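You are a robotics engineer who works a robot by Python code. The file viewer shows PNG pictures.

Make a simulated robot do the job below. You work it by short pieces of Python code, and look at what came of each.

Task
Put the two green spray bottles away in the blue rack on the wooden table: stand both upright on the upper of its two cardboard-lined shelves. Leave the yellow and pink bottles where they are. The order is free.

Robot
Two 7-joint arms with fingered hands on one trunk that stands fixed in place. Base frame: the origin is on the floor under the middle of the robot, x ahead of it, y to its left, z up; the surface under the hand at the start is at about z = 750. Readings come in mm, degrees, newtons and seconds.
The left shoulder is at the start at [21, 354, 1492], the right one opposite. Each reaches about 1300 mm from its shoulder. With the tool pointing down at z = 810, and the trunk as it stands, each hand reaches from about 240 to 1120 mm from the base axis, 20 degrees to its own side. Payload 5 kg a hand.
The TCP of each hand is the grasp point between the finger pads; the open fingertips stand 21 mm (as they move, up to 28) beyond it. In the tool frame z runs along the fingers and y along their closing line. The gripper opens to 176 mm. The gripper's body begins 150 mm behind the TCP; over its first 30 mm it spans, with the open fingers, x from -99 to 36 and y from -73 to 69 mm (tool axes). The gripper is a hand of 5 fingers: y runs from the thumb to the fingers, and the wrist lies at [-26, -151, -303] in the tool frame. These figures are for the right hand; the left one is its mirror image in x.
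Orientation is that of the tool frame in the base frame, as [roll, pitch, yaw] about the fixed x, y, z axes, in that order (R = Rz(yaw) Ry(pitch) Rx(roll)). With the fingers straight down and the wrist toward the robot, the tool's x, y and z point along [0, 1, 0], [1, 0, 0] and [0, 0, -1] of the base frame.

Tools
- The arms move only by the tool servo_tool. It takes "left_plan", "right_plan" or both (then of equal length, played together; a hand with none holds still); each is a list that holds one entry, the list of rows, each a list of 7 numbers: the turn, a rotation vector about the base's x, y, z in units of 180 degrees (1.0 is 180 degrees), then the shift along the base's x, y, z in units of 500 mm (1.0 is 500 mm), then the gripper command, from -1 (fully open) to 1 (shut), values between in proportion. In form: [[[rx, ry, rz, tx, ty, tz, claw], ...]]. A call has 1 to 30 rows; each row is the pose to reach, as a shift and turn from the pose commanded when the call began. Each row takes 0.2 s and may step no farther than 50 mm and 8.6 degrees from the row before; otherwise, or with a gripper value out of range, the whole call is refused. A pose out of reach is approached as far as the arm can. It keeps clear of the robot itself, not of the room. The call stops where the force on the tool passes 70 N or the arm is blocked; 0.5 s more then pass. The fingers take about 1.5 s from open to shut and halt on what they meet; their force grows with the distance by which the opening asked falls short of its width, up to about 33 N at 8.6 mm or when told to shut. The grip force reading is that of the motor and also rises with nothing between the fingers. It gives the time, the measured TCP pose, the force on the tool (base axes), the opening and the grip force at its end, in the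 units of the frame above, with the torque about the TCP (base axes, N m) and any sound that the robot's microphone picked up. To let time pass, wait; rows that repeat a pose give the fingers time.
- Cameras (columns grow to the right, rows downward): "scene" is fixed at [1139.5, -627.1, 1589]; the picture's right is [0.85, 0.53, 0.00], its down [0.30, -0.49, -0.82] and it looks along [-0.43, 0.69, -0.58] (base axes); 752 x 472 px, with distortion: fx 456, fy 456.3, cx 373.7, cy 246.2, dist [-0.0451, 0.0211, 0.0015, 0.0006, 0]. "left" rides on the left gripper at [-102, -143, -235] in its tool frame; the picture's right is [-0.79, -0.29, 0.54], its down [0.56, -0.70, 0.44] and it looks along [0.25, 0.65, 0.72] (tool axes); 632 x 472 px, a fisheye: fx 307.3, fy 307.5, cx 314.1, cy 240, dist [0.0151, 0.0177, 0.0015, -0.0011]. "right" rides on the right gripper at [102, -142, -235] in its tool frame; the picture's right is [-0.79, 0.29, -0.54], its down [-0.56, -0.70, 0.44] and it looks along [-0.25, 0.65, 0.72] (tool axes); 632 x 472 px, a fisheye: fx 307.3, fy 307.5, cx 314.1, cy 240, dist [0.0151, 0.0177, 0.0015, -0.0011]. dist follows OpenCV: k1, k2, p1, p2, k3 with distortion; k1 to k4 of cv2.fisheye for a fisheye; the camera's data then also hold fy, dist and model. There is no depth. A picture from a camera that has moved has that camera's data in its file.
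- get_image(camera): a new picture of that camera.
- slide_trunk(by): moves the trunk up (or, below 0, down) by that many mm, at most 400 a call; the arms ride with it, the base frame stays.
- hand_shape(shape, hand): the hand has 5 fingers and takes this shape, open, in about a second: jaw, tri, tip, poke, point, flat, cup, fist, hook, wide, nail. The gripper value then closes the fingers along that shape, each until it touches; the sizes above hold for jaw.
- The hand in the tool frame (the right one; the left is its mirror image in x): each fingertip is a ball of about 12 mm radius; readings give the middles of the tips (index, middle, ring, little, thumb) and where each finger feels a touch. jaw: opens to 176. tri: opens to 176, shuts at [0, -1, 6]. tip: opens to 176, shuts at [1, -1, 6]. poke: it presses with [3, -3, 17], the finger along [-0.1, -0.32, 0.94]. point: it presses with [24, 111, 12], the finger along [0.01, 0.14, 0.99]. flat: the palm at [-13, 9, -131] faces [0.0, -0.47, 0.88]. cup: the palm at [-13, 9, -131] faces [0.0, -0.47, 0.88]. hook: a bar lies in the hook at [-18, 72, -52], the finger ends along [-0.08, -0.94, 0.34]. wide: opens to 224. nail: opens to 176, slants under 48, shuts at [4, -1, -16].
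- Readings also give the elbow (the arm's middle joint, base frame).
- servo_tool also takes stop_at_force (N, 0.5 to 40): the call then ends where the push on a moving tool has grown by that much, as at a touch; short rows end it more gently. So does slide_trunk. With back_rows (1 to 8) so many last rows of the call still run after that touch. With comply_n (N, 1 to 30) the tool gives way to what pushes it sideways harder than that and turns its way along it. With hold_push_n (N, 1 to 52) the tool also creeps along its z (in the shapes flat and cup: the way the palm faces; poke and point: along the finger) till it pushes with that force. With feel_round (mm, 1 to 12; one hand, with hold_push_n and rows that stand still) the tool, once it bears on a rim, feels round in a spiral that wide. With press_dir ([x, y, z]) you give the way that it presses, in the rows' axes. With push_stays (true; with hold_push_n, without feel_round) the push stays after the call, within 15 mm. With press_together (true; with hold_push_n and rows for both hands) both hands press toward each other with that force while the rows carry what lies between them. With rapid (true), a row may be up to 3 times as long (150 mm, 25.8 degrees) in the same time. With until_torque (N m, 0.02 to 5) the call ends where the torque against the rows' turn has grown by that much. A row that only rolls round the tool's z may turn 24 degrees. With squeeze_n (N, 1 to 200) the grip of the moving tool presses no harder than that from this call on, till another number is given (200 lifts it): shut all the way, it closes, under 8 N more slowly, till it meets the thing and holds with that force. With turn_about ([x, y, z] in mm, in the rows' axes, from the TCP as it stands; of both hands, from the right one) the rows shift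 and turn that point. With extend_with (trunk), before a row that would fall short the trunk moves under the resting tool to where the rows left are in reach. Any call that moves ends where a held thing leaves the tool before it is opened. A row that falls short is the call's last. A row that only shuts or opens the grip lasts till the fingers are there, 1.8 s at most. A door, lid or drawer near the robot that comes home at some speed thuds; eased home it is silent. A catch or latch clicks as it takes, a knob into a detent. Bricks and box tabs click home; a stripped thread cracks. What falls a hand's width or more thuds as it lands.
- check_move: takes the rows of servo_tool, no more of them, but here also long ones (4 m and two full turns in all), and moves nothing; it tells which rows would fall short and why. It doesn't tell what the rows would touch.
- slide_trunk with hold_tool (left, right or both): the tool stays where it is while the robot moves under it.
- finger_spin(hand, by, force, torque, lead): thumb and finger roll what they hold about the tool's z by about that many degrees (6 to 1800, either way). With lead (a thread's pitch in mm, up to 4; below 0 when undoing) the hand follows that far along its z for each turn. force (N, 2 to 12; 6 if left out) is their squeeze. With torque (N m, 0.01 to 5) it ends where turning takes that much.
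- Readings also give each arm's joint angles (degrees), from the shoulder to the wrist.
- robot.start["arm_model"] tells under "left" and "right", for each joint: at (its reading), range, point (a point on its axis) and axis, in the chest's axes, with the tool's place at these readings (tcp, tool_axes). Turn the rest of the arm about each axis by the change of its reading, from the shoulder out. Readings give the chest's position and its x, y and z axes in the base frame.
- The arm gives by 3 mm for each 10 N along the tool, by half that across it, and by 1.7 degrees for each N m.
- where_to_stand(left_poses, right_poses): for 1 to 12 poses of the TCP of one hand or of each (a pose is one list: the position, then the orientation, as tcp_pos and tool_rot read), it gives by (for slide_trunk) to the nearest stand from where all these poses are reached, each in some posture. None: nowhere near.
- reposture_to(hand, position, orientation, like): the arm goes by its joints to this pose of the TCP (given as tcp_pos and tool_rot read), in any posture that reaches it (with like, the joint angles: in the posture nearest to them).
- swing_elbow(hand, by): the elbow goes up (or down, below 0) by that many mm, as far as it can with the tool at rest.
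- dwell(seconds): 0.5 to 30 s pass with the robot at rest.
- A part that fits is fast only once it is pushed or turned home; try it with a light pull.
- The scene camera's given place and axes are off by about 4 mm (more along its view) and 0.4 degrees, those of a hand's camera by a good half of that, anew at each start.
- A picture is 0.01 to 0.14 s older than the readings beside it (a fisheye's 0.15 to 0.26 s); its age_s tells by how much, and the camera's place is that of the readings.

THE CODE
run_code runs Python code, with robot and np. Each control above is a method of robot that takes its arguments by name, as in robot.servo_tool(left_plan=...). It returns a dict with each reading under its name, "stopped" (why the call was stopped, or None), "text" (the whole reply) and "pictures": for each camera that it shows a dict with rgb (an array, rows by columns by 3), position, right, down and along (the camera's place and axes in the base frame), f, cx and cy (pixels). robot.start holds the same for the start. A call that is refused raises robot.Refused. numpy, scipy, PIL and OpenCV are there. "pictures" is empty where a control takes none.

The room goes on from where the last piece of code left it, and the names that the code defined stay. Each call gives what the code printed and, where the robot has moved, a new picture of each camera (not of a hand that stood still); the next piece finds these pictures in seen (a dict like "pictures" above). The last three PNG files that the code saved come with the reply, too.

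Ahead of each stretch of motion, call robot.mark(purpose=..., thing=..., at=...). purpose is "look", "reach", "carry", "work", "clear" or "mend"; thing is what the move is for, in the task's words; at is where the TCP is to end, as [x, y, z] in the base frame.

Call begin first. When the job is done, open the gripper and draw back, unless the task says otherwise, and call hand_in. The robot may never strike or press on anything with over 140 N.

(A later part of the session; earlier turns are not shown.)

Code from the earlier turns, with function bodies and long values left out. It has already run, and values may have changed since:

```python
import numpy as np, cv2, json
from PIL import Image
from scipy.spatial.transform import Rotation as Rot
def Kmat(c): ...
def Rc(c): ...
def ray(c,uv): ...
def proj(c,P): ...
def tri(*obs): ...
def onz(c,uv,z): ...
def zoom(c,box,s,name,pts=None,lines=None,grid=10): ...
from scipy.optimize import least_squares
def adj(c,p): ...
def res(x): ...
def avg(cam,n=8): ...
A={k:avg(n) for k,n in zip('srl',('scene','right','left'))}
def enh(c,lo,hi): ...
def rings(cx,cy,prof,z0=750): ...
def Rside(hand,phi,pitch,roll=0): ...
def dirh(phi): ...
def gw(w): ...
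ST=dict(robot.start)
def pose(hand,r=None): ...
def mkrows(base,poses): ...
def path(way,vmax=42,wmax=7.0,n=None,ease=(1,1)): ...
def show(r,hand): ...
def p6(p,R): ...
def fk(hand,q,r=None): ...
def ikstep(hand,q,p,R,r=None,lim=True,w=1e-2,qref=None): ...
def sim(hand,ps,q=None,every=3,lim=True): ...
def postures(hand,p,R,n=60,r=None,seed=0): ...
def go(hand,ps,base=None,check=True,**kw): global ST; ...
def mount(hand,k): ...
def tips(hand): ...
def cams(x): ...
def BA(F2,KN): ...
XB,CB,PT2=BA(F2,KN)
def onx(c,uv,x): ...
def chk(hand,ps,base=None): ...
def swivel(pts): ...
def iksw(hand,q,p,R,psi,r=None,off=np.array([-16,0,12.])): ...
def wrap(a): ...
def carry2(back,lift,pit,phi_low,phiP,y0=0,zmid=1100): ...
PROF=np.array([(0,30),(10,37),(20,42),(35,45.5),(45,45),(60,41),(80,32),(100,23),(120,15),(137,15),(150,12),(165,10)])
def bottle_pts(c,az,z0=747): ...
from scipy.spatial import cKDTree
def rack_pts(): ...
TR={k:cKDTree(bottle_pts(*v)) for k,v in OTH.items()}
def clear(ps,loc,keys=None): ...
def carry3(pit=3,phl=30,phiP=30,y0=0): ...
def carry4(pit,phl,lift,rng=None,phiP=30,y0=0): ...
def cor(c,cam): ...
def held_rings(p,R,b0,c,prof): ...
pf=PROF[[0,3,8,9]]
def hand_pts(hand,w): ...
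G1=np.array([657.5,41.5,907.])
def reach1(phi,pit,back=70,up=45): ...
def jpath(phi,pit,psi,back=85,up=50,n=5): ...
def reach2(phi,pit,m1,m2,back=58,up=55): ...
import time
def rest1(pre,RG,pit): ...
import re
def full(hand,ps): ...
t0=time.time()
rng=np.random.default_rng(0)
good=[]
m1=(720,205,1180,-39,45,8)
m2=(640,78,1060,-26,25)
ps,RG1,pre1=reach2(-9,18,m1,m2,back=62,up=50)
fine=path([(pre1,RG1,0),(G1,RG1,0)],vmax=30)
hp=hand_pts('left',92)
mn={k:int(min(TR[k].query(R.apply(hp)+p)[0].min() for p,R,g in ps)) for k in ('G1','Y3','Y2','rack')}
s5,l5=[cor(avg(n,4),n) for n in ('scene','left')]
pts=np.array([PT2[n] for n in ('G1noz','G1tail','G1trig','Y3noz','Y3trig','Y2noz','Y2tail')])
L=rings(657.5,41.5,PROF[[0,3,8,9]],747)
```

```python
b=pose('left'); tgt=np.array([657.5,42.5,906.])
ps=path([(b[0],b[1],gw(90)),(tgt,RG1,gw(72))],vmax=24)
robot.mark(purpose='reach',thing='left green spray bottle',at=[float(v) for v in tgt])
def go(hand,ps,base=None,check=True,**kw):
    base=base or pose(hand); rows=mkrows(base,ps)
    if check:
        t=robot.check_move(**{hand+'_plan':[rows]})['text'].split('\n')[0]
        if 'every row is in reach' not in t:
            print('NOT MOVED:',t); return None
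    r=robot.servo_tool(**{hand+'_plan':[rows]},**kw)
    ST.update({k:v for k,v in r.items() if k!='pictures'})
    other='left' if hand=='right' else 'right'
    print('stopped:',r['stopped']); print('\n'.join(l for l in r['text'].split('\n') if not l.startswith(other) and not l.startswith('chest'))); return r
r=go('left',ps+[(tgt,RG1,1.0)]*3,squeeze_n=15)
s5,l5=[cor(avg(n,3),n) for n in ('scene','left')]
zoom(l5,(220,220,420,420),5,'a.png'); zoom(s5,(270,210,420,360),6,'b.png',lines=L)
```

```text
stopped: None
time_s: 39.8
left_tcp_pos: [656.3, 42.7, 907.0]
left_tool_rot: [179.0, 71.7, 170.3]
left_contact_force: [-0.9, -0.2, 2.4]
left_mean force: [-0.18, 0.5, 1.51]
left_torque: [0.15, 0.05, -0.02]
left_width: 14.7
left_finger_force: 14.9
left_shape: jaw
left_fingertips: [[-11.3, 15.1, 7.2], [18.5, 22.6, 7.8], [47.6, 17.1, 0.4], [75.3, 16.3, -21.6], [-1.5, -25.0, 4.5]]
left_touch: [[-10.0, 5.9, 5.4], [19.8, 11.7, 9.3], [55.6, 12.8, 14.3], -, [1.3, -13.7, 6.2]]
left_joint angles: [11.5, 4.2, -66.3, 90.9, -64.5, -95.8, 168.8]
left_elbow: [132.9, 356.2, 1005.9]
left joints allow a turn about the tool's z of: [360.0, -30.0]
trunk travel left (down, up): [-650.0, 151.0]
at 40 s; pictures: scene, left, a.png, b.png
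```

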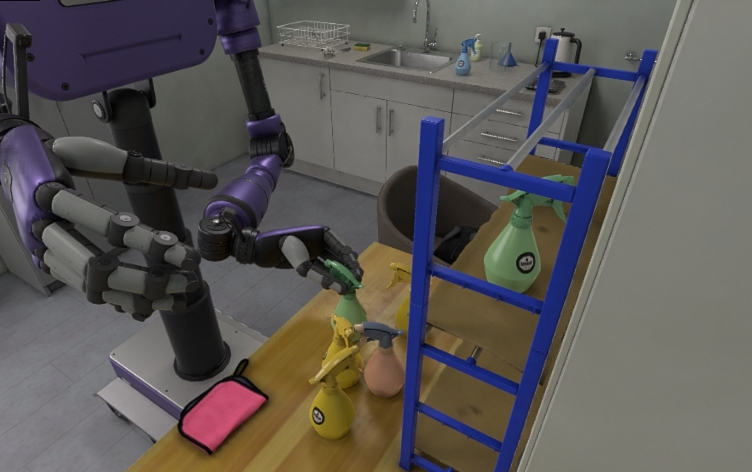

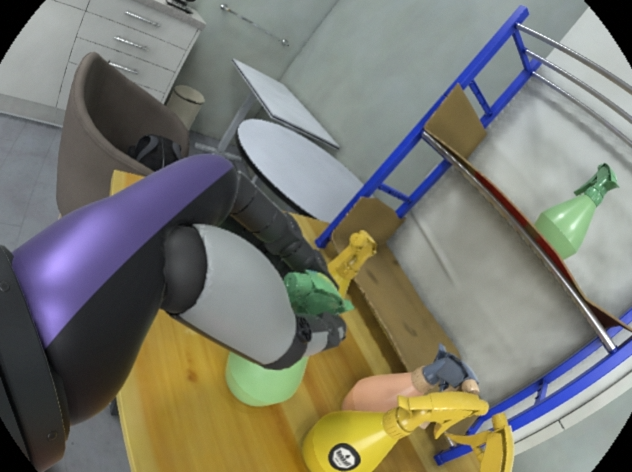

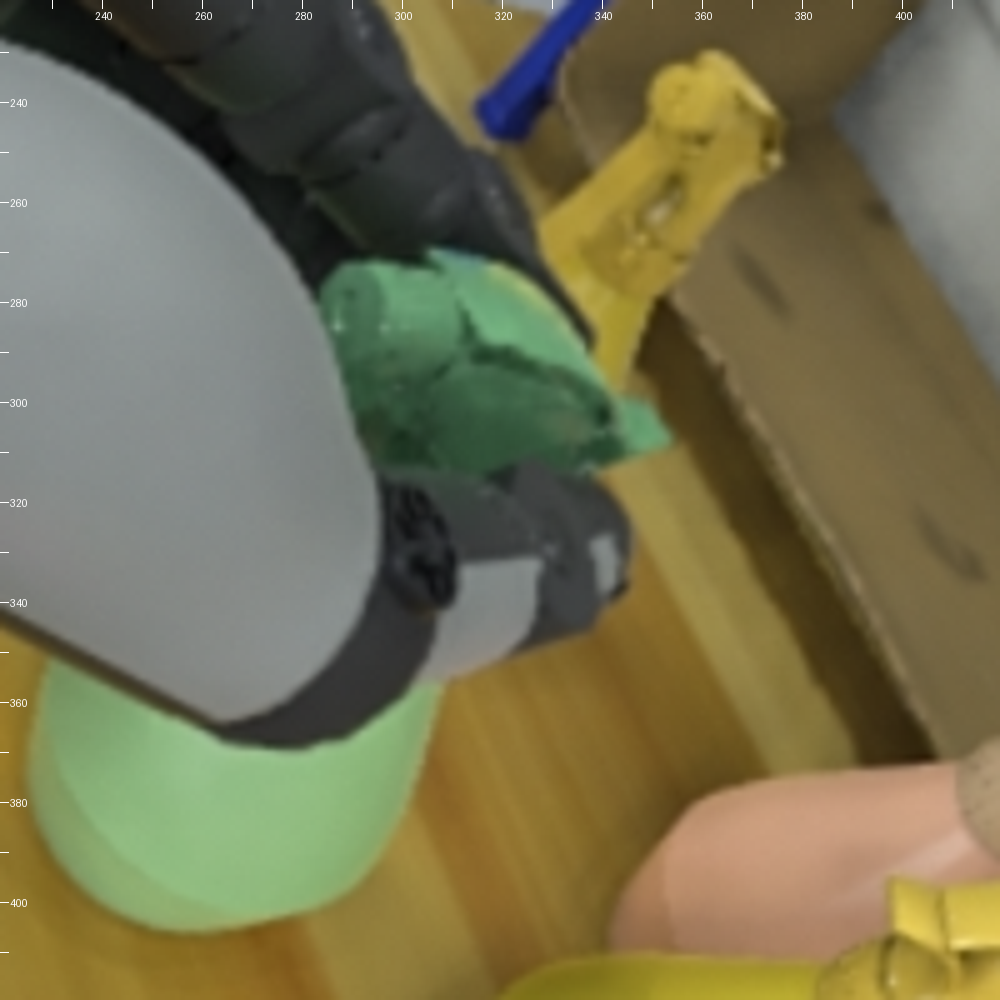

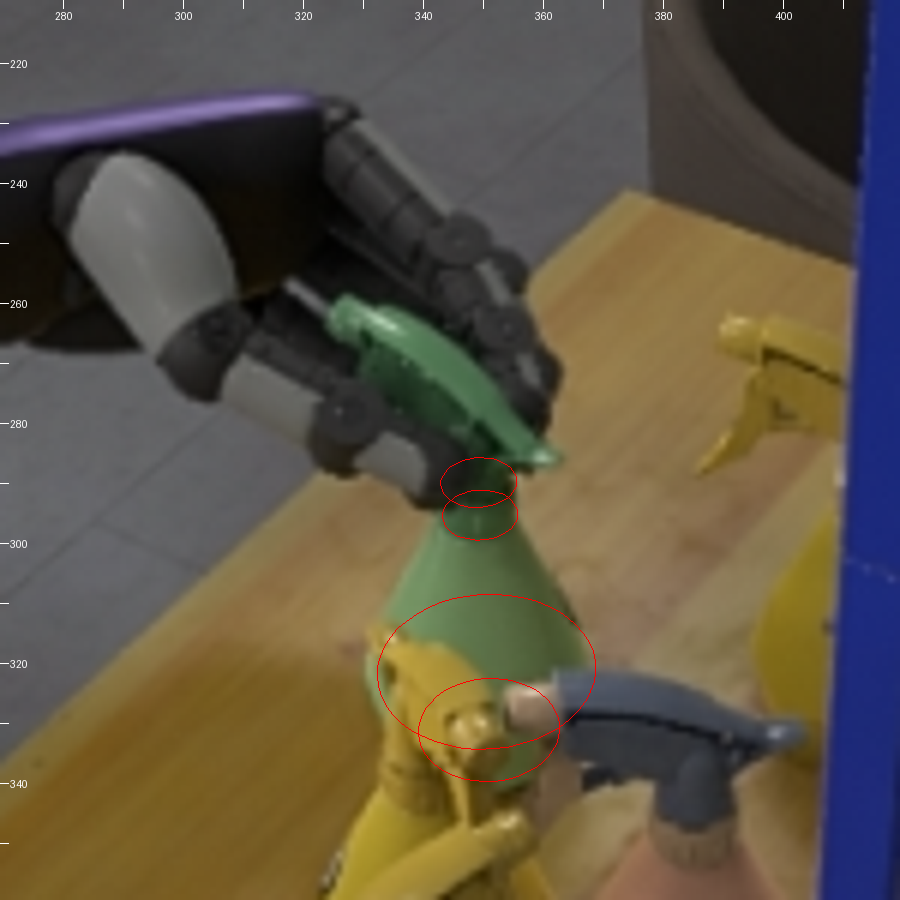

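```python
b=pose('left'); B1=b; LOC1=b[1].inv().apply(bottle_pts([656.5,40.5],180)-b[0])
RP1=Rside('left',-14,18.5); P1=np.array([1022,142,1252.]); pre=P1-195*dirh(-6)+[0,0,30]
way=[(b[0],b[1],1),(b[0]+[0,0,70],Rside('left',-11,18.3),1),(b[0]+[18,22,235],Rside('left',-18,18.5),1),(b[0]+[85,85,345],Rside('left',-17,18.5),1),(pre,RP1,1)]
ps=path(way,vmax=38,wmax=6)
mn={k:int(min(TR[k].query(R.apply(LOC1)+p)[0].min() for p,R,g in ps)) for k in ('Y3','Y2','P','rack')}; print(len(ps),mn)
t=full('left',ps+[(P1+[0,0,30],RP1,1),(P1,RP1,1),(P1-200*dirh(-12),RP1,1)]); print(t)
if 'every row' in t and min(mn.values())>20:
    robot.mark(purpose='carry',thing='left green spray bottle',at=[float(v) for v in pre])
    r=go('left',ps)
    s3,r3,l3=[cor(avg(n,4),n) for n in ('scene','right','left')]
    p,R=pose('left'); L=held_rings(p,R,B1,[656.5,40.5],pf)
    u=proj(r3,p-[0,0,60])[0].astype(int); print(u)
    zoom(s3,(380,70,520,230),6,'a.png',lines=L); zoom(l3,(210,250,390,430),5,'b.png',lines=L); zoom(r3,(max(0,u[0]-60),min(352,u[1]-60),max(0,u[0]-60)+120,min(352,u[1]-60)+120),7,'c.png',lines=L)
```

```text
16 {'Y3': 41, 'Y2': 53, 'P': 96, 'rack': 63}
every row is in reach
stopped: None
time_s: 43.7
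left_tcp_pos: [828.4, 162.8, 1282.0]
left_tool_rot: [-179.6, 72.0, 166.3]
left_contact_force: [-1.0, -0.2, -0.1]
left_torque: [0.03, 0.03, 0.0]
left_width: 14.2
left_finger_force: 14.8
left_shape: jaw
left_fingertips: [[-11.3, 15.1, 7.2], [18.5, 22.6, 7.8], [48.2, 16.2, 0.3], [75.3, 16.3, -21.6], [-1.5, -25.0, 4.5]]
left_touch: [[-11.2, 6.1, 5.3], [21.2, 11.6, 9.1], [54.1, 13.1, 13.3], -, [1.9, -13.8, 5.9]]
left_joint angles: [32.0, 9.8, -44.8, 119.0, -40.5, -97.7, 129.9]
left_elbow: [308.7, 412.2, 1085.9]
left joints allow a turn about the tool's z of: [210.0, -60.0]
trunk travel left (down, up): [-650.0, 151.0]
[ 98 462]
at 44 s; pictures: scene, left, a.png, b.png, c.png
```

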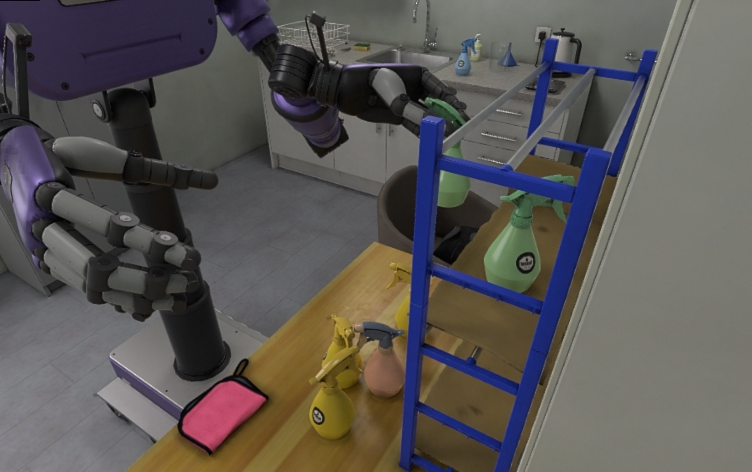

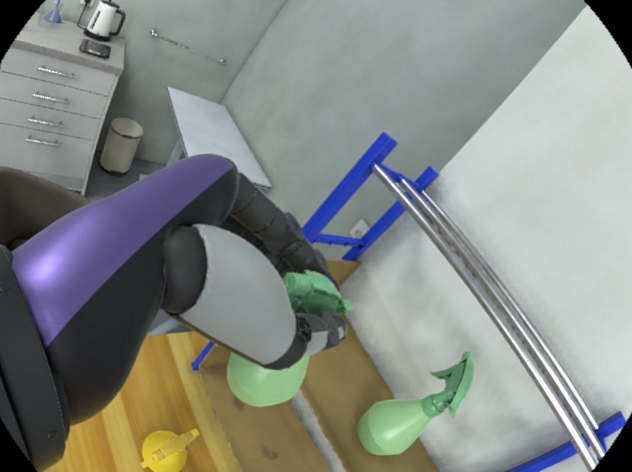

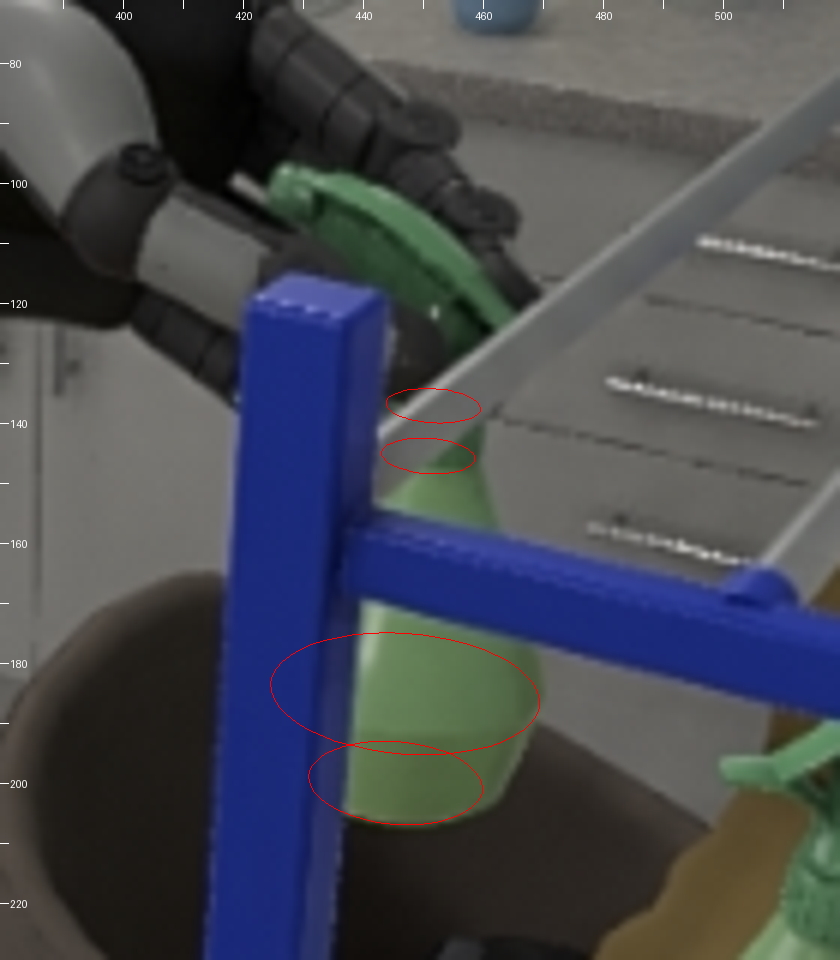

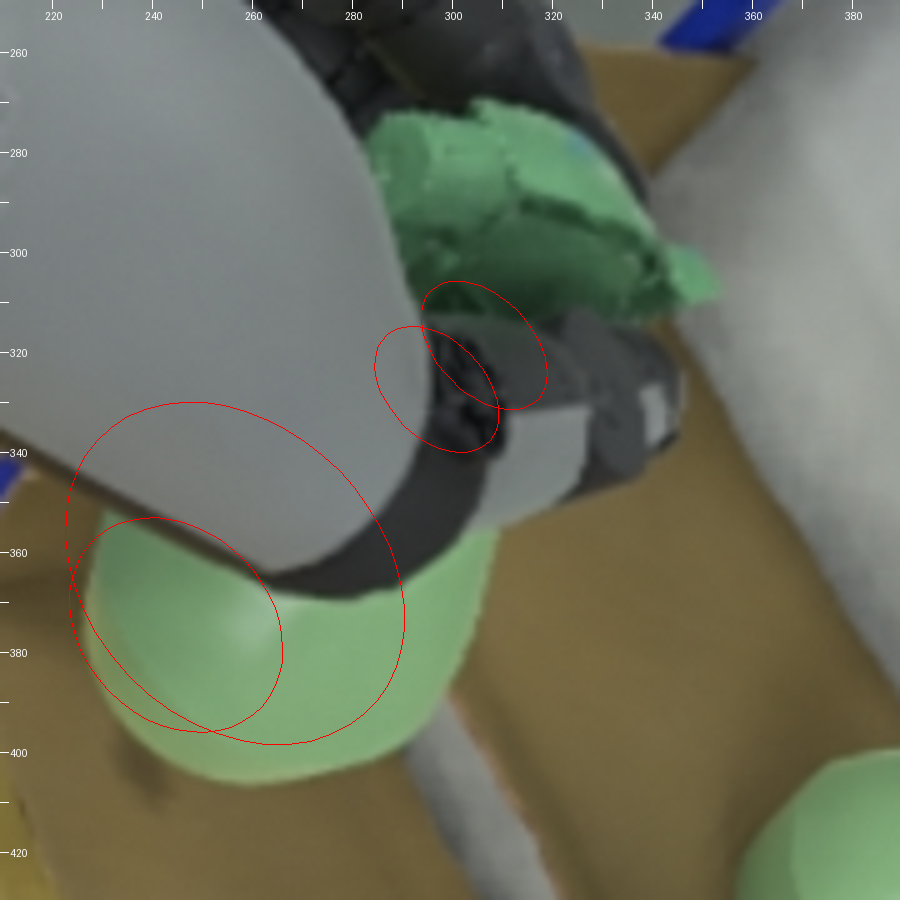

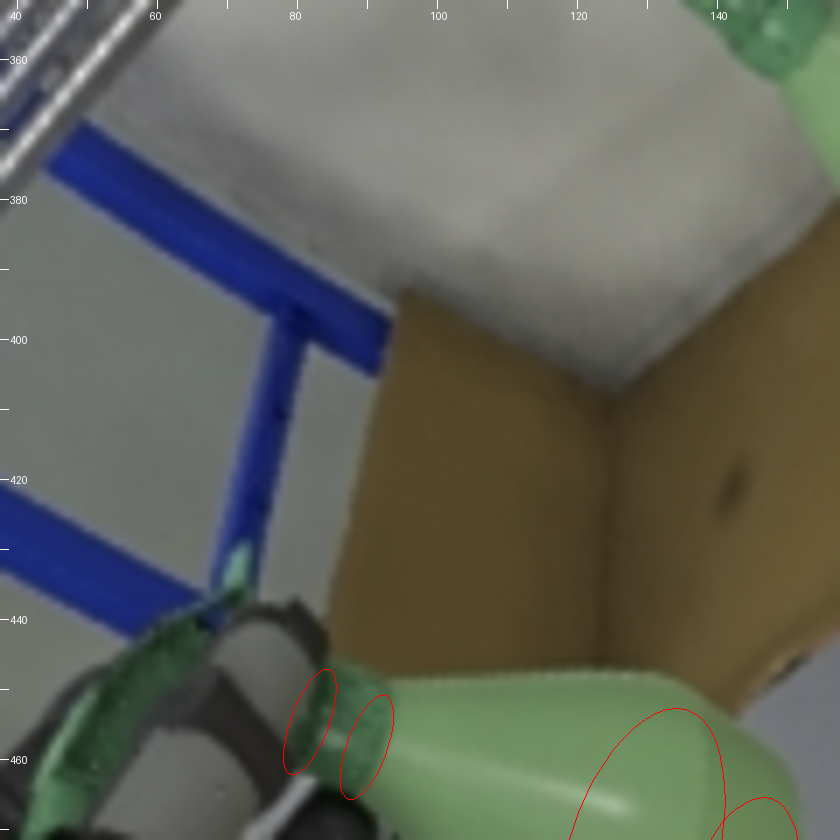

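```python
obs=[(l3,[(226.5,372),(229,388),(238,400),(250,405.5),(262,406),(280,403),(293,397),(301,384),(306,368),(309,356)]),
     (s3,[(469.5,183),(466,196),(460,204),(448,207.5),(437,205),(462,156),(458.5,146)]),
     (r3,[(94,448.5),(110,448),(128,447.5),(136,449),(147,457),(151,464)])]
p,R=pose('left')
def fitres(x):
    neck=p+[x[0],x[1],x[2]-24]; Rb=Rot.from_rotvec(np.radians([x[3],x[4],0])); out=[]
    hs=np.array([0,3,38,55,120,137]); rs=np.array([x[5]-3,x[5],45.5,43.5,15.5,15])
    for c,U in obs:
        for uv in U:
            o_,d=ray(c,uv); t0=(neck-o_)@d; Q=Rb.inv().apply(o_+np.outer(np.linspace(t0-100,t0+200,1200),d)-neck)+[0,0,137]
            rr=np.hypot(Q[:,0],Q[:,1])-np.interp(Q[:,2],hs,rs)
            out.append(np.min(np.maximum(rr,np.maximum(-Q[:,2],Q[:,2]-137))))
    return np.r_[out,x[2]/2,(x[5]-33)/2]
f=least_squares(fitres,[0,0,0,0,0,33],diff_step=None,x_scale=1.0); print(f.x,f.fun)
```

```text
[-0.4 -3.9  5.1 -5.2 -1.5 36.2] [-0.2  0.7  1.8  0.5 -0.5  1.4  1.8 -0.6 -0.6 -0.1  1.2  2.7 -0.4 -0.  -2.4 -0.4 -1.   0.4 -0.7 -0.9  1.1 -0.1 -3.2  2.5  1.6]
at 44 s; pictures: none, as the robot has not moved
```

```python
b=pose('left')
Rfix=Rot.from_rotvec(np.radians([4.2,1.3,0])); RP1=Rfix*b[1]
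LOC1=b[1].inv().apply(Rot.from_rotvec(np.radians([-4.5,-1.5,0])).apply(b[1].apply(LOC1))+[0,-3,0])
P1=np.array([1022,143,1252.])
way=[(b[0],b[1],1),(P1-60*dirh(-6)+[0,0,29],RP1,1),(P1+[0,0,11],RP1,1)]
ps=path(way,vmax=32,wmax=5)
hp=hand_pts('left',20)
print('bottle',{k:int(min(TR[k].query(R.apply(LOC1)+p)[0].min() for p,R,g in ps)) for k in ('G2','rack')},'hand',{k:int(min(TR[k].query(R.apply(hp)+p)[0].min() for p,R,g in ps)) for k in ('G2','rack')})
assert min(TR['rack'].query(R.apply(np.r_[hp,LOC1])+p)[0].min() for p,R,g in ps)>12
robot.mark(purpose='carry',thing='left green spray bottle',at=[float(v) for v in P1])
r=go('left',ps)
if r and not r['stopped']:
    b=pose('left')
    ps=[(np.array([P1[0],P1[1],b[0][2]-3*k]),RP1,1) for k in range(1,7)]
    r=go('left',ps+ps[-1:]*2,stop_at_force=2.5)
```

```text
bottle {'G2': 44, 'rack': 17} hand {'G2': 78, 'rack': 33}
stopped: None
time_s: 46.9
left_tcp_pos: [1021.6, 142.1, 1262.0]
left_tool_rot: [171.0, 69.3, 157.4]
left_contact_force: [-0.4, -0.4, -0.9]
left_torque: [0.01, 0.0, -0.05]
left_width: 14.2
left_finger_force: 15.3
left_shape: jaw
left_fingertips: [[-11.3, 15.1, 7.2], [18.7, 21.5, 7.2], [47.8, 15.7, -0.5], [75.3, 16.3, -21.6], [-1.5, -25.0, 4.5]]
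left_touch: [[-10.4, 6.3, 3.9], [21.1, 10.7, 8.8], [54.9, 12.6, 14.3], -, [2.7, -14.0, 6.2]]
left_joint angles: [44.8, 4.8, -42.4, 89.3, -35.0, -83.3, 134.1]
left_elbow: [390.3, 369.9, 1153.6]
left joints allow a turn about the tool's z of: [210.0, -80.0]
trunk travel left (down, up): [-650.0, 151.0]
stopped: stopped in row 6 (left hand): the force on the tool changed by as much as was asked; the commanded pose now lies on the row's line, as far along as the tool got
time_s: 48.7
left_tcp_pos: [1023.3, 143.0, 1251.0]
left_tool_rot: [169.7, 69.4, 156.1]
left_contact_force: [-0.6, -0.4, -0.1]
left_torque: [0.0, 0.02, 0.03]
left_width: 14.3
left_finger_force: 15.2
left_shape: jaw
left_fingertips: [[-11.3, 15.1, 7.2], [18.7, 21.5, 7.2], [47.8, 15.7, -0.5], [75.3, 16.3, -21.6], [-1.5, -25.0, 4.5]]
left_touch: [[-11.2, 6.0, 5.3], [21.7, 10.9, 8.9], [54.7, 13.0, 13.9], -, [2.5, -14.3, 5.8]]
left_joint angles: [44.0, 4.8, -42.6, 88.6, -36.0, -82.2, 135.0]
left_elbow: [384.7, 371.6, 1147.8]
left joints allow a turn about the tool's z of: [210.0, -80.0]
trunk travel left (down, up): [-650.0, 151.0]
stopped in row 6 (left hand): the force on the tool changed by as much as was asked; the commanded pose now lies on the row's line, as far along as the tool got
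at 49 s; pictures: scene, left
```

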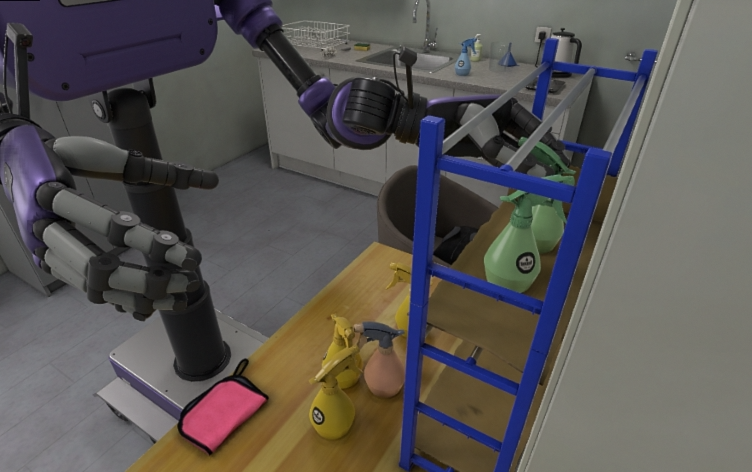

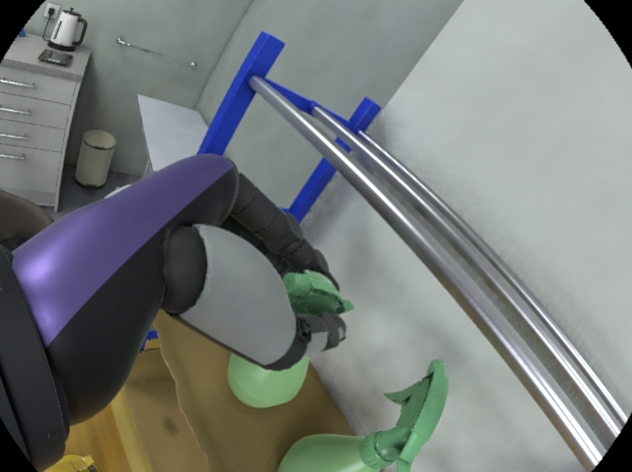

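```python
s6,r6=[cor(avg(n,4),n) for n in ('scene','right')]
L=rings(1023,139,pf,1092)
u=proj(r6,[1023,100,1180])[0].astype(int)
zoom(r6,(u[0]-70,u[1]-70,u[0]+70,u[1]+70),7,'a.png',lines=L); zoom(s6,(470,110,600,300),5,'b.png',lines=L)
```

```text
at 49 s; pictures: a.png, b.png
```

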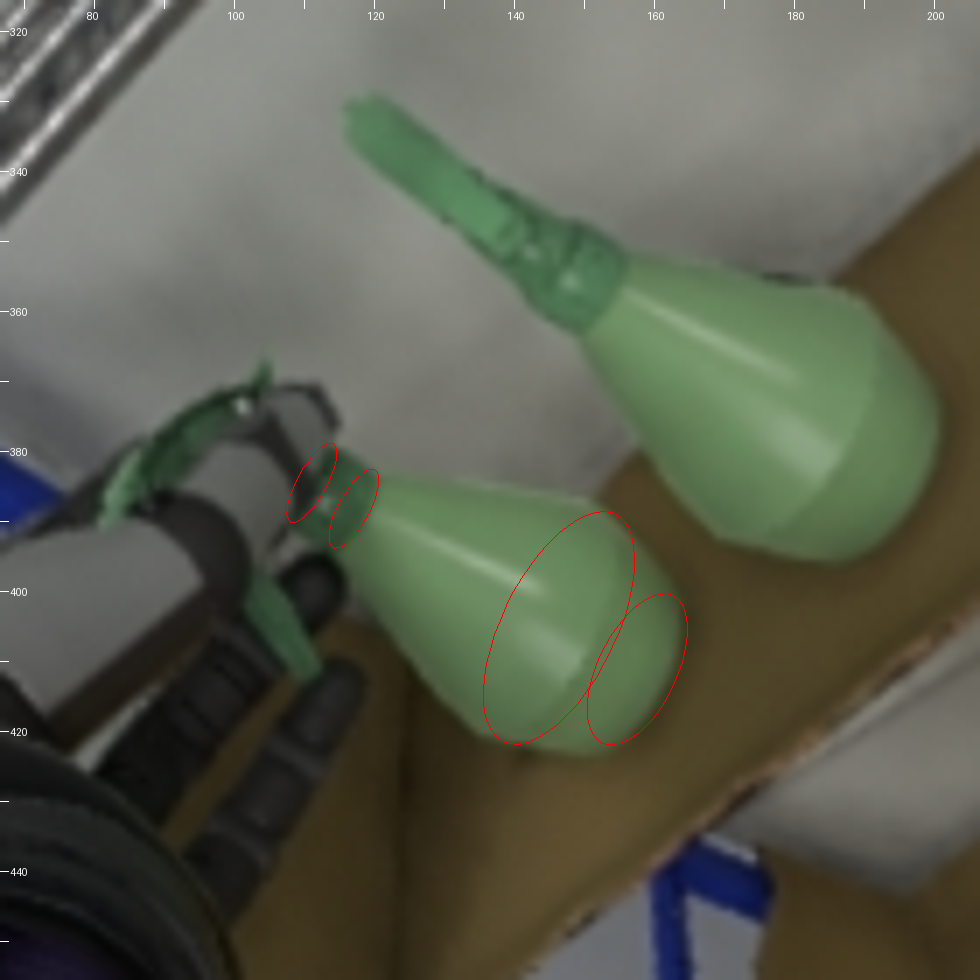

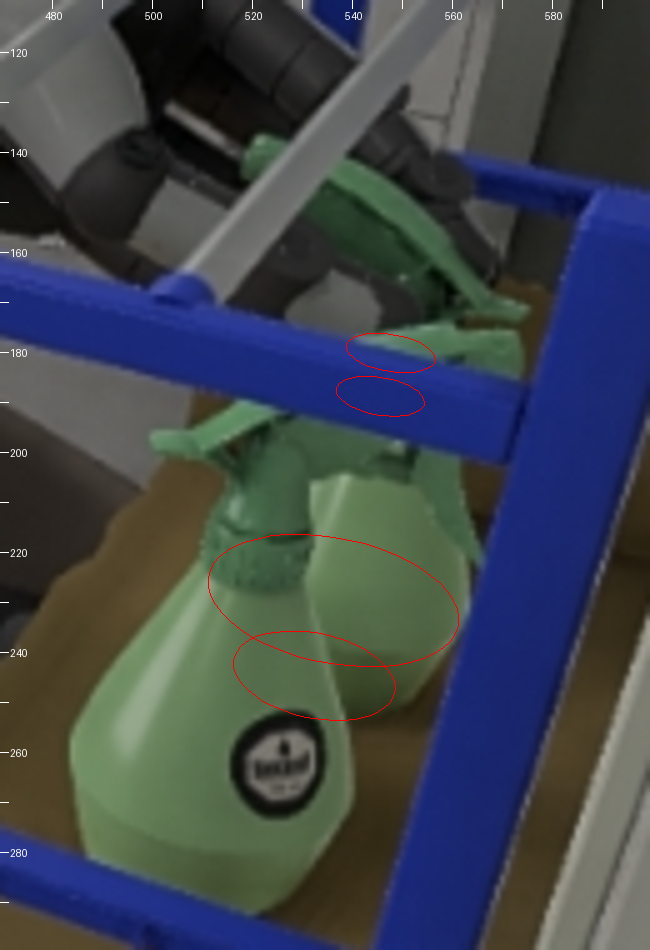

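```python
b=pose('left')
robot.mark(purpose='clear',thing='left green spray bottle',at=[float(v) for v in b[0]])
r=robot.servo_tool(left_plan=[[[0,0,0,0,0,0,gw(34)],[0,0,0,0,0,0,gw(90)]]]); ST.update({k:v for k,v in r.items() if k!='pictures'})
print('\n'.join(l for l in r['text'].split('\n') if not l.startswith('right')))
s6,r6,l6=[cor(avg(n,3),n) for n in ('scene','right','left')]
zoom(r6,(u[0]-70,u[1]-70,u[0]+70,u[1]+70),6,'a.png',lines=L); zoom(l6,(210,220,410,420),5,'b.png')
TR['G1']=cKDTree(bottle_pts([1024,139],172,1092))
b=pose('left'); parkL=np.array([740,235,1290.])
way=[(b[0],b[1],gw(90)),(b[0]-130*dirh(-9)+[0,0,8],b[1],gw(90)),(parkL,Rside('left',-22,22),-1)]
psL=path(way,vmax=38,wmax=6)
for p,R,g in psL:
    W=R.apply(hand_pts('left',(1-g)*88))+p; print(p.round(0),round((1-g)*88),{k:int(TR[k].query(W)[0].min()) for k in ('G1','G2','rack')})
print(chk('left',psL))
```

```text
time_s: 50.9
left_tcp_pos: [1023.2, 141.9, 1250.2]
left_tool_rot: [169.6, 69.4, 156.1]
left_contact_force: [-0.2, -0.8, 0.9]
left_mean force: [-0.05, 0.05, 0.03]
left_torque: [0.02, 0.0, 0.03]
left_width: 87.4
left_finger_force: 0.0
left_shape: jaw
left_fingertips: [[-10.3, 57.5, 7.0], [18.8, 56.9, 6.9], [48.5, 58.2, -0.3], [75.8, 62.1, -21.9], [0.1, -58.8, 5.6]]
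left_joint angles: [44.1, 4.7, -42.6, 88.5, -36.0, -82.1, 135.1]
left_elbow: [387.5, 371.5, 1151.4]
left joints allow a turn about the tool's z of: [210.0, -80.0]
trunk travel left (down, up): [-650.0, 151.0]
chest position: [22.8, -0.1, 1492.8]
chest axes: [[0.9998, 0.0, -0.0186], [0.0, 1.0, 0.0001], [0.0186, -0.0001, 0.9998]]
[1014.  142. 1250.] 90 {'G1': 24, 'G2': 56, 'rack': 40}
[ 993.  144. 1251.] 90 {'G1': 34, 'G2': 67, 'rack': 38}
[ 960.  149. 1253.] 90 {'G1': 36, 'G2': 87, 'rack': 44}
[ 923.  156. 1256.] 90 {'G1': 41, 'G2': 115, 'rack': 52}
[ 886.  164. 1259.] 90 {'G1': 66, 'G2': 143, 'rack': 61}
[ 851.  176. 1264.] 98 {'G1': 100, 'G2': 176, 'rack': 74}
[ 817.  190. 1270.] 115 {'G1': 138, 'G2': 210, 'rack': 84}
[ 784.  208. 1278.] 138 {'G1': 176, 'G2': 247, 'rack': 102}
[ 760.  222. 1284.] 158 {'G1': 205, 'G2': 277, 'rack': 119}
[ 745.  231. 1288.] 171 {'G1': 223, 'G2': 296, 'rack': 129}
[ 740.  235. 1290.] 176 {'G1': 230, 'G2': 303, 'rack': 133}
every row is in reach
at 51 s; pictures: scene, left, a.png, b.png
```

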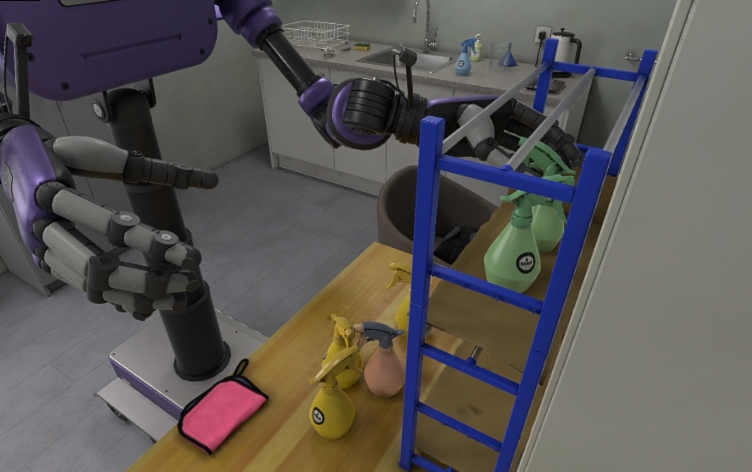

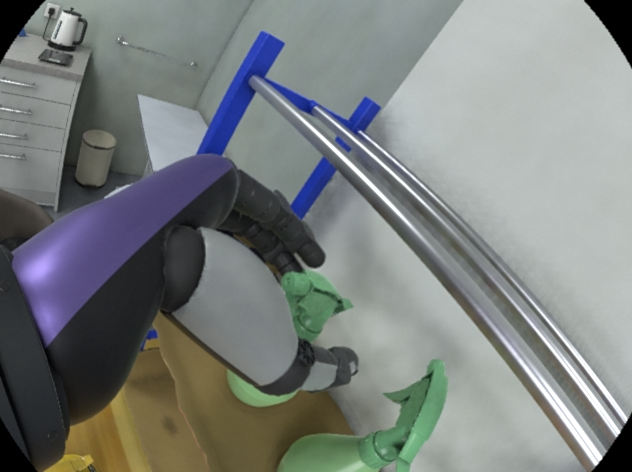

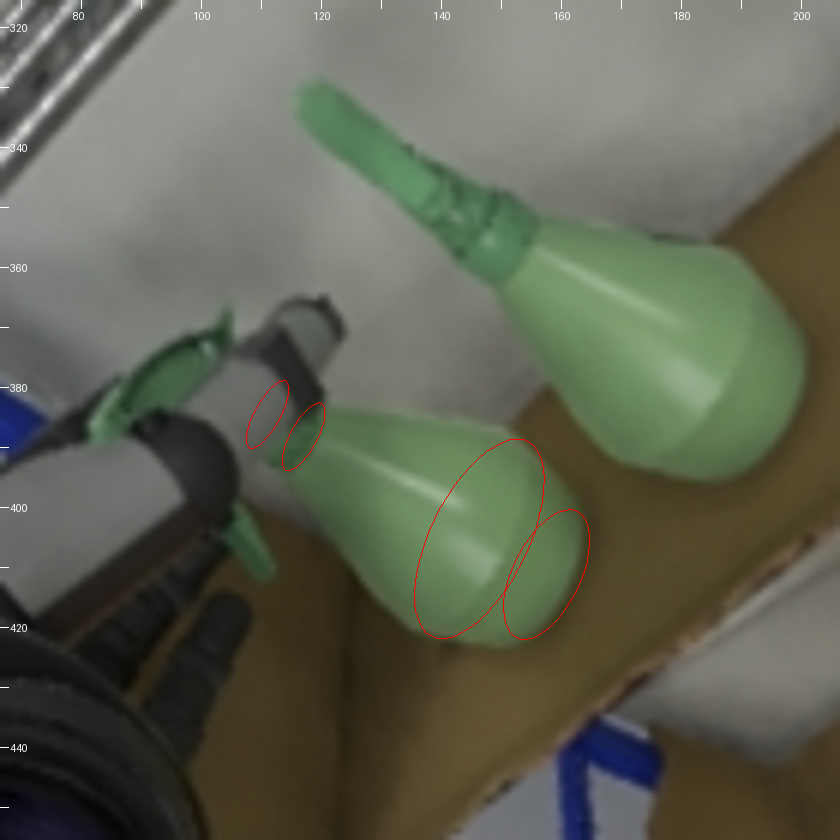

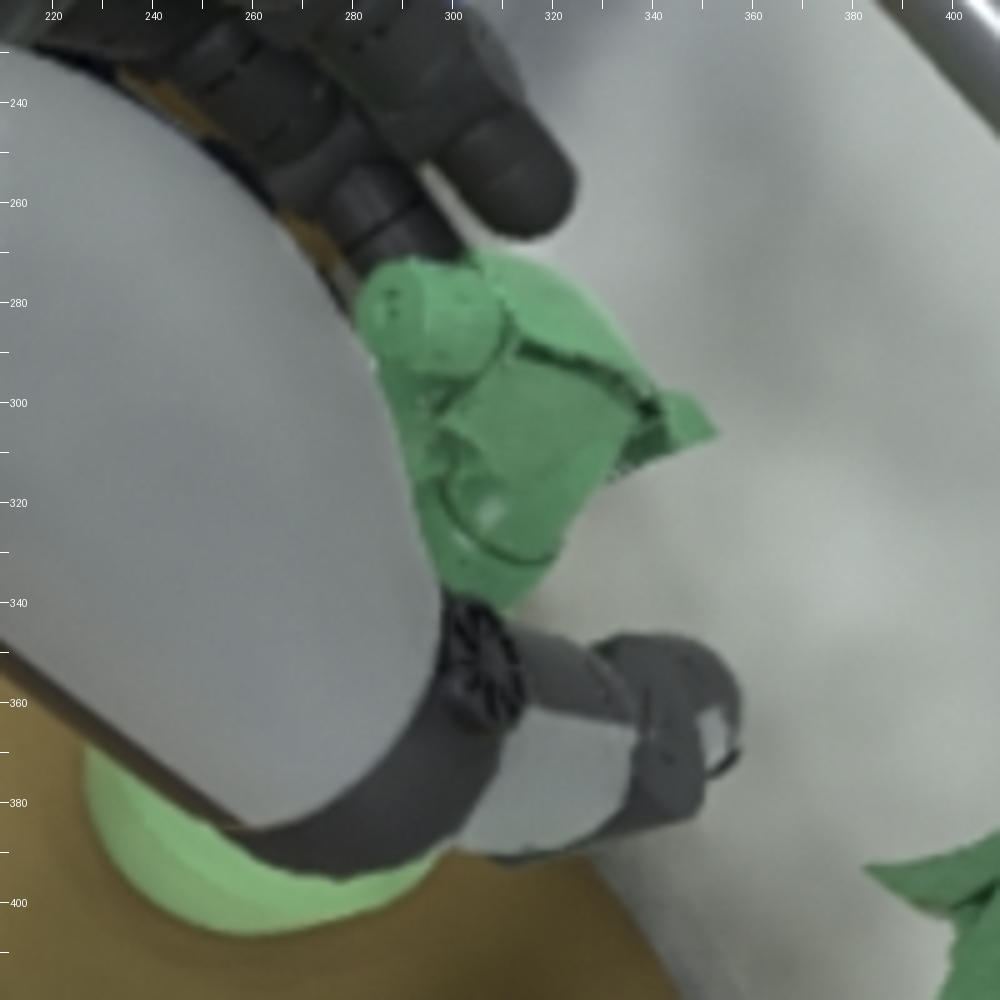

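```python
robot.mark(purpose='clear',thing='left green spray bottle',at=[float(v) for v in parkL])
r=go('left',psL)
s7,r7,l7=[cor(avg(n,5),n) for n in ('scene','right','left')]
L=rings(1024,139,pf,1092)+rings(1021,3,pf,1091)
zoom(l7,(280,180,560,472),4,'a.png',lines=L)
A0=A['s']['rgb']; both=np.hstack([A0[230:472,160:470],s7['rgb'][230:472,160:470]])
Image.fromarray(both).resize((1550,605),Image.BICUBIC).save('b.png')
zoom(r7,(0,190,420,472),3,'c.png')
```

```text
stopped: None
time_s: 53.6
left_tcp_pos: [737.2, 237.7, 1292.8]
left_tool_rot: [179.6, 68.2, 157.4]
left_contact_force: [0.4, 0.3, -0.1]
left_torque: [-0.01, 0.01, -0.01]
left_width: 168.2
left_finger_force: 0.0
left_shape: jaw
left_fingertips: [[-10.7, 100.1, 6.0], [18.4, 100.7, 7.4], [47.7, 101.1, 0.9], [74.5, 92.1, -29.2], [0.0, -102.3, 3.7]]
left_joint angles: [25.0, 21.8, -38.3, 138.1, -27.7, -98.7, 122.1]
left_elbow: [246.9, 518.5, 1077.7]
left joints allow a turn about the tool's z of: [360.0, -50.0]
trunk travel left (down, up): [-650.0, 151.0]
at 56 s; pictures: scene, left, a.png, b.png, c.png
```

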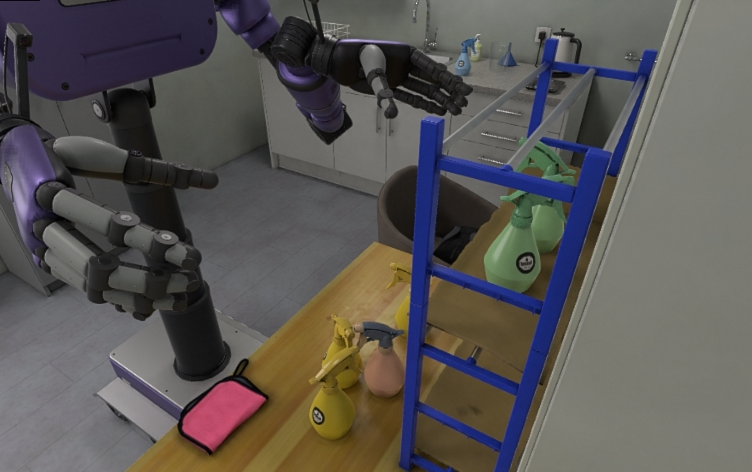

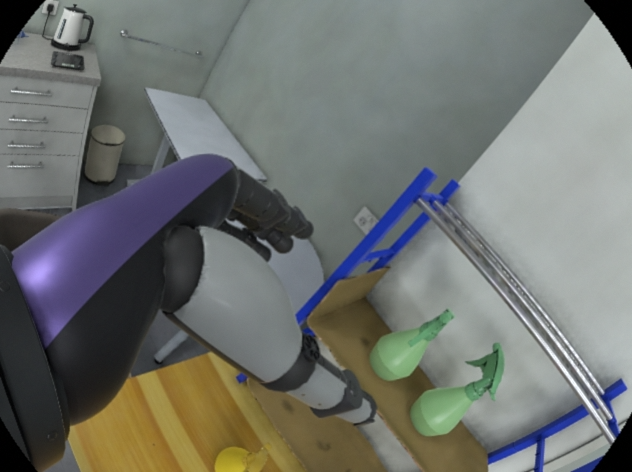

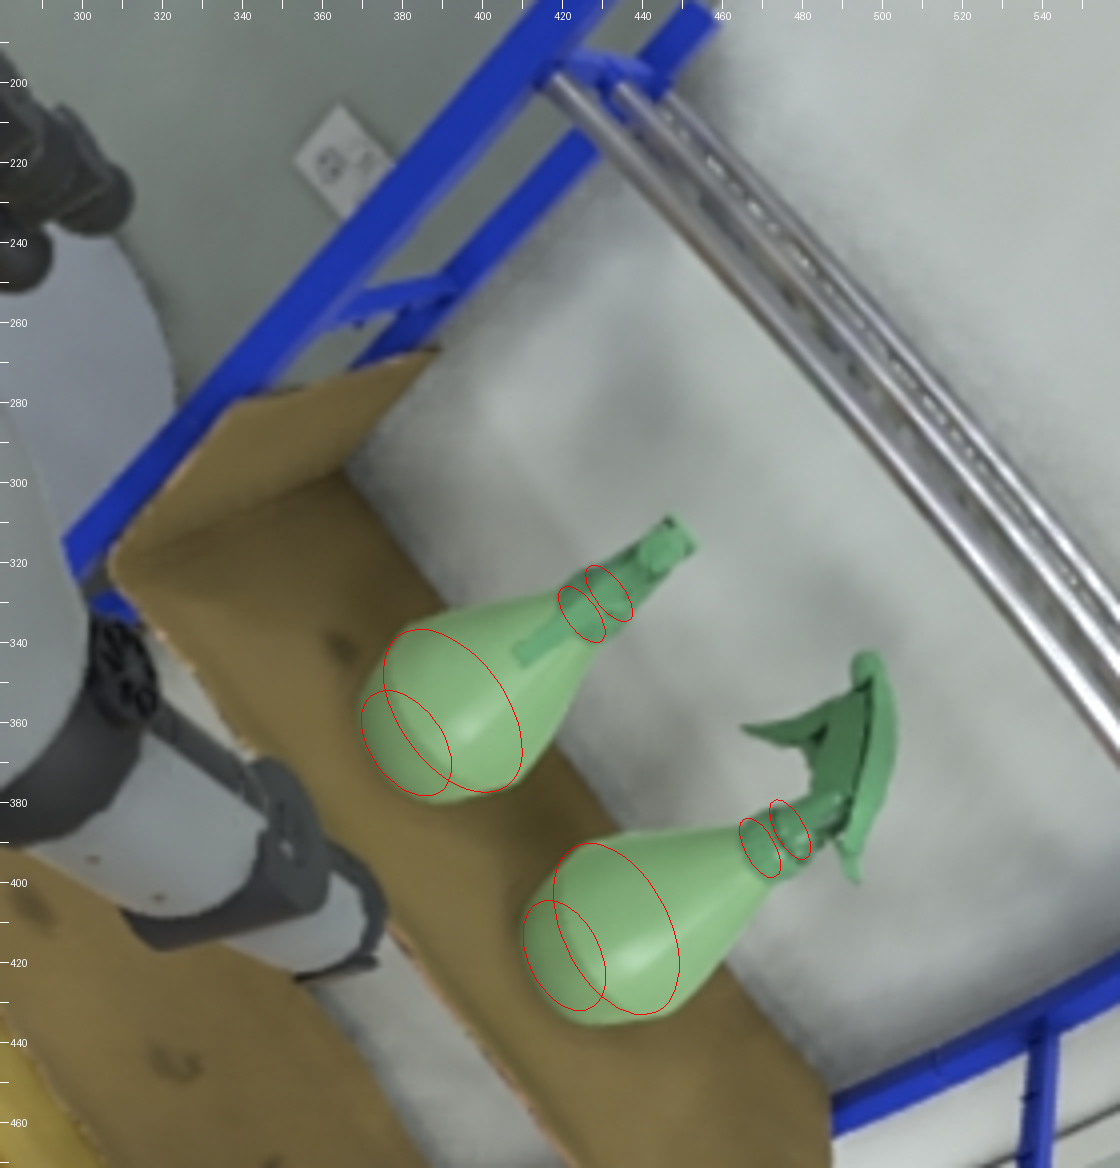

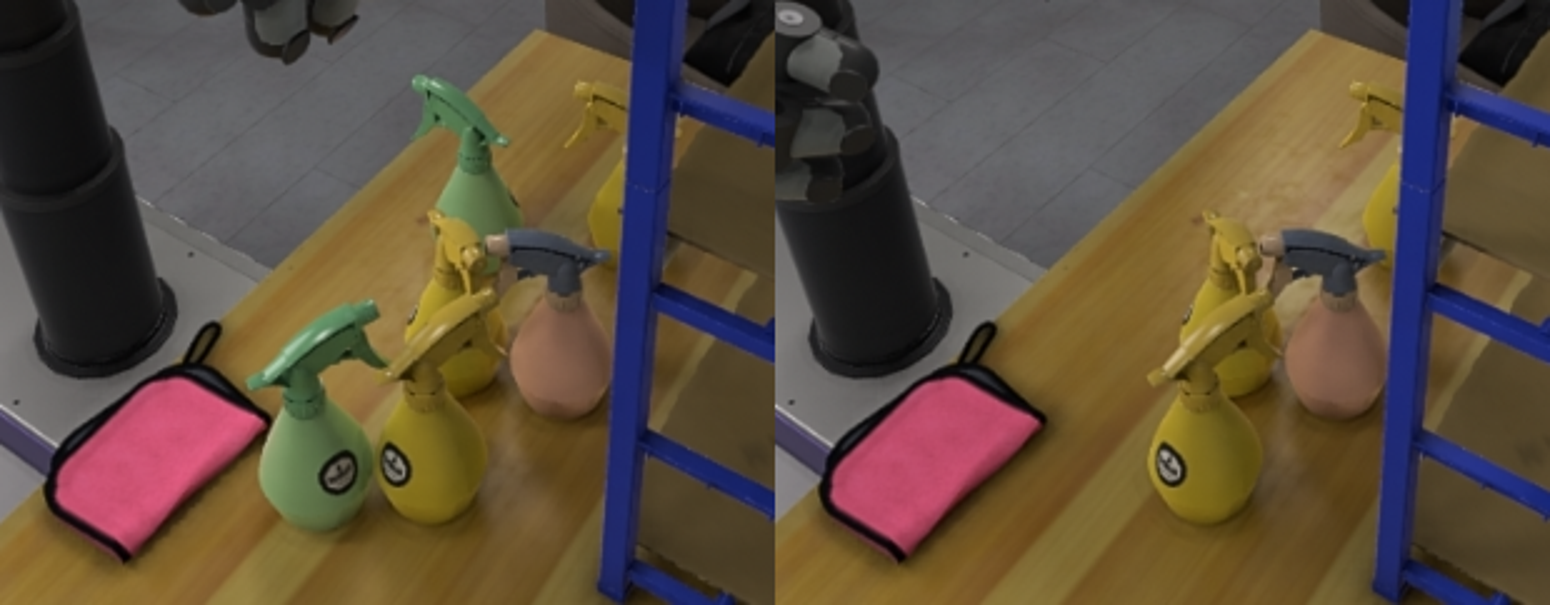

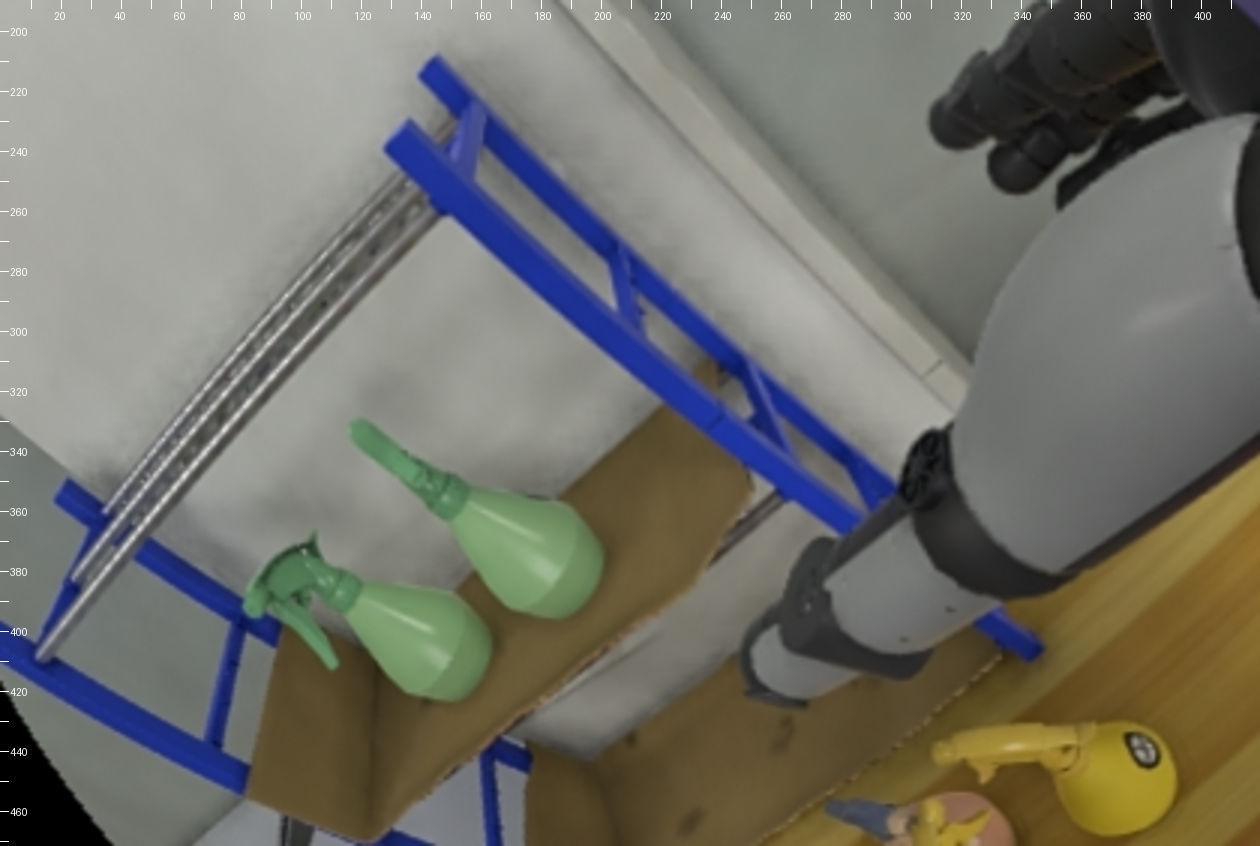

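Request:
hand_in()

```text
Handed in.
```

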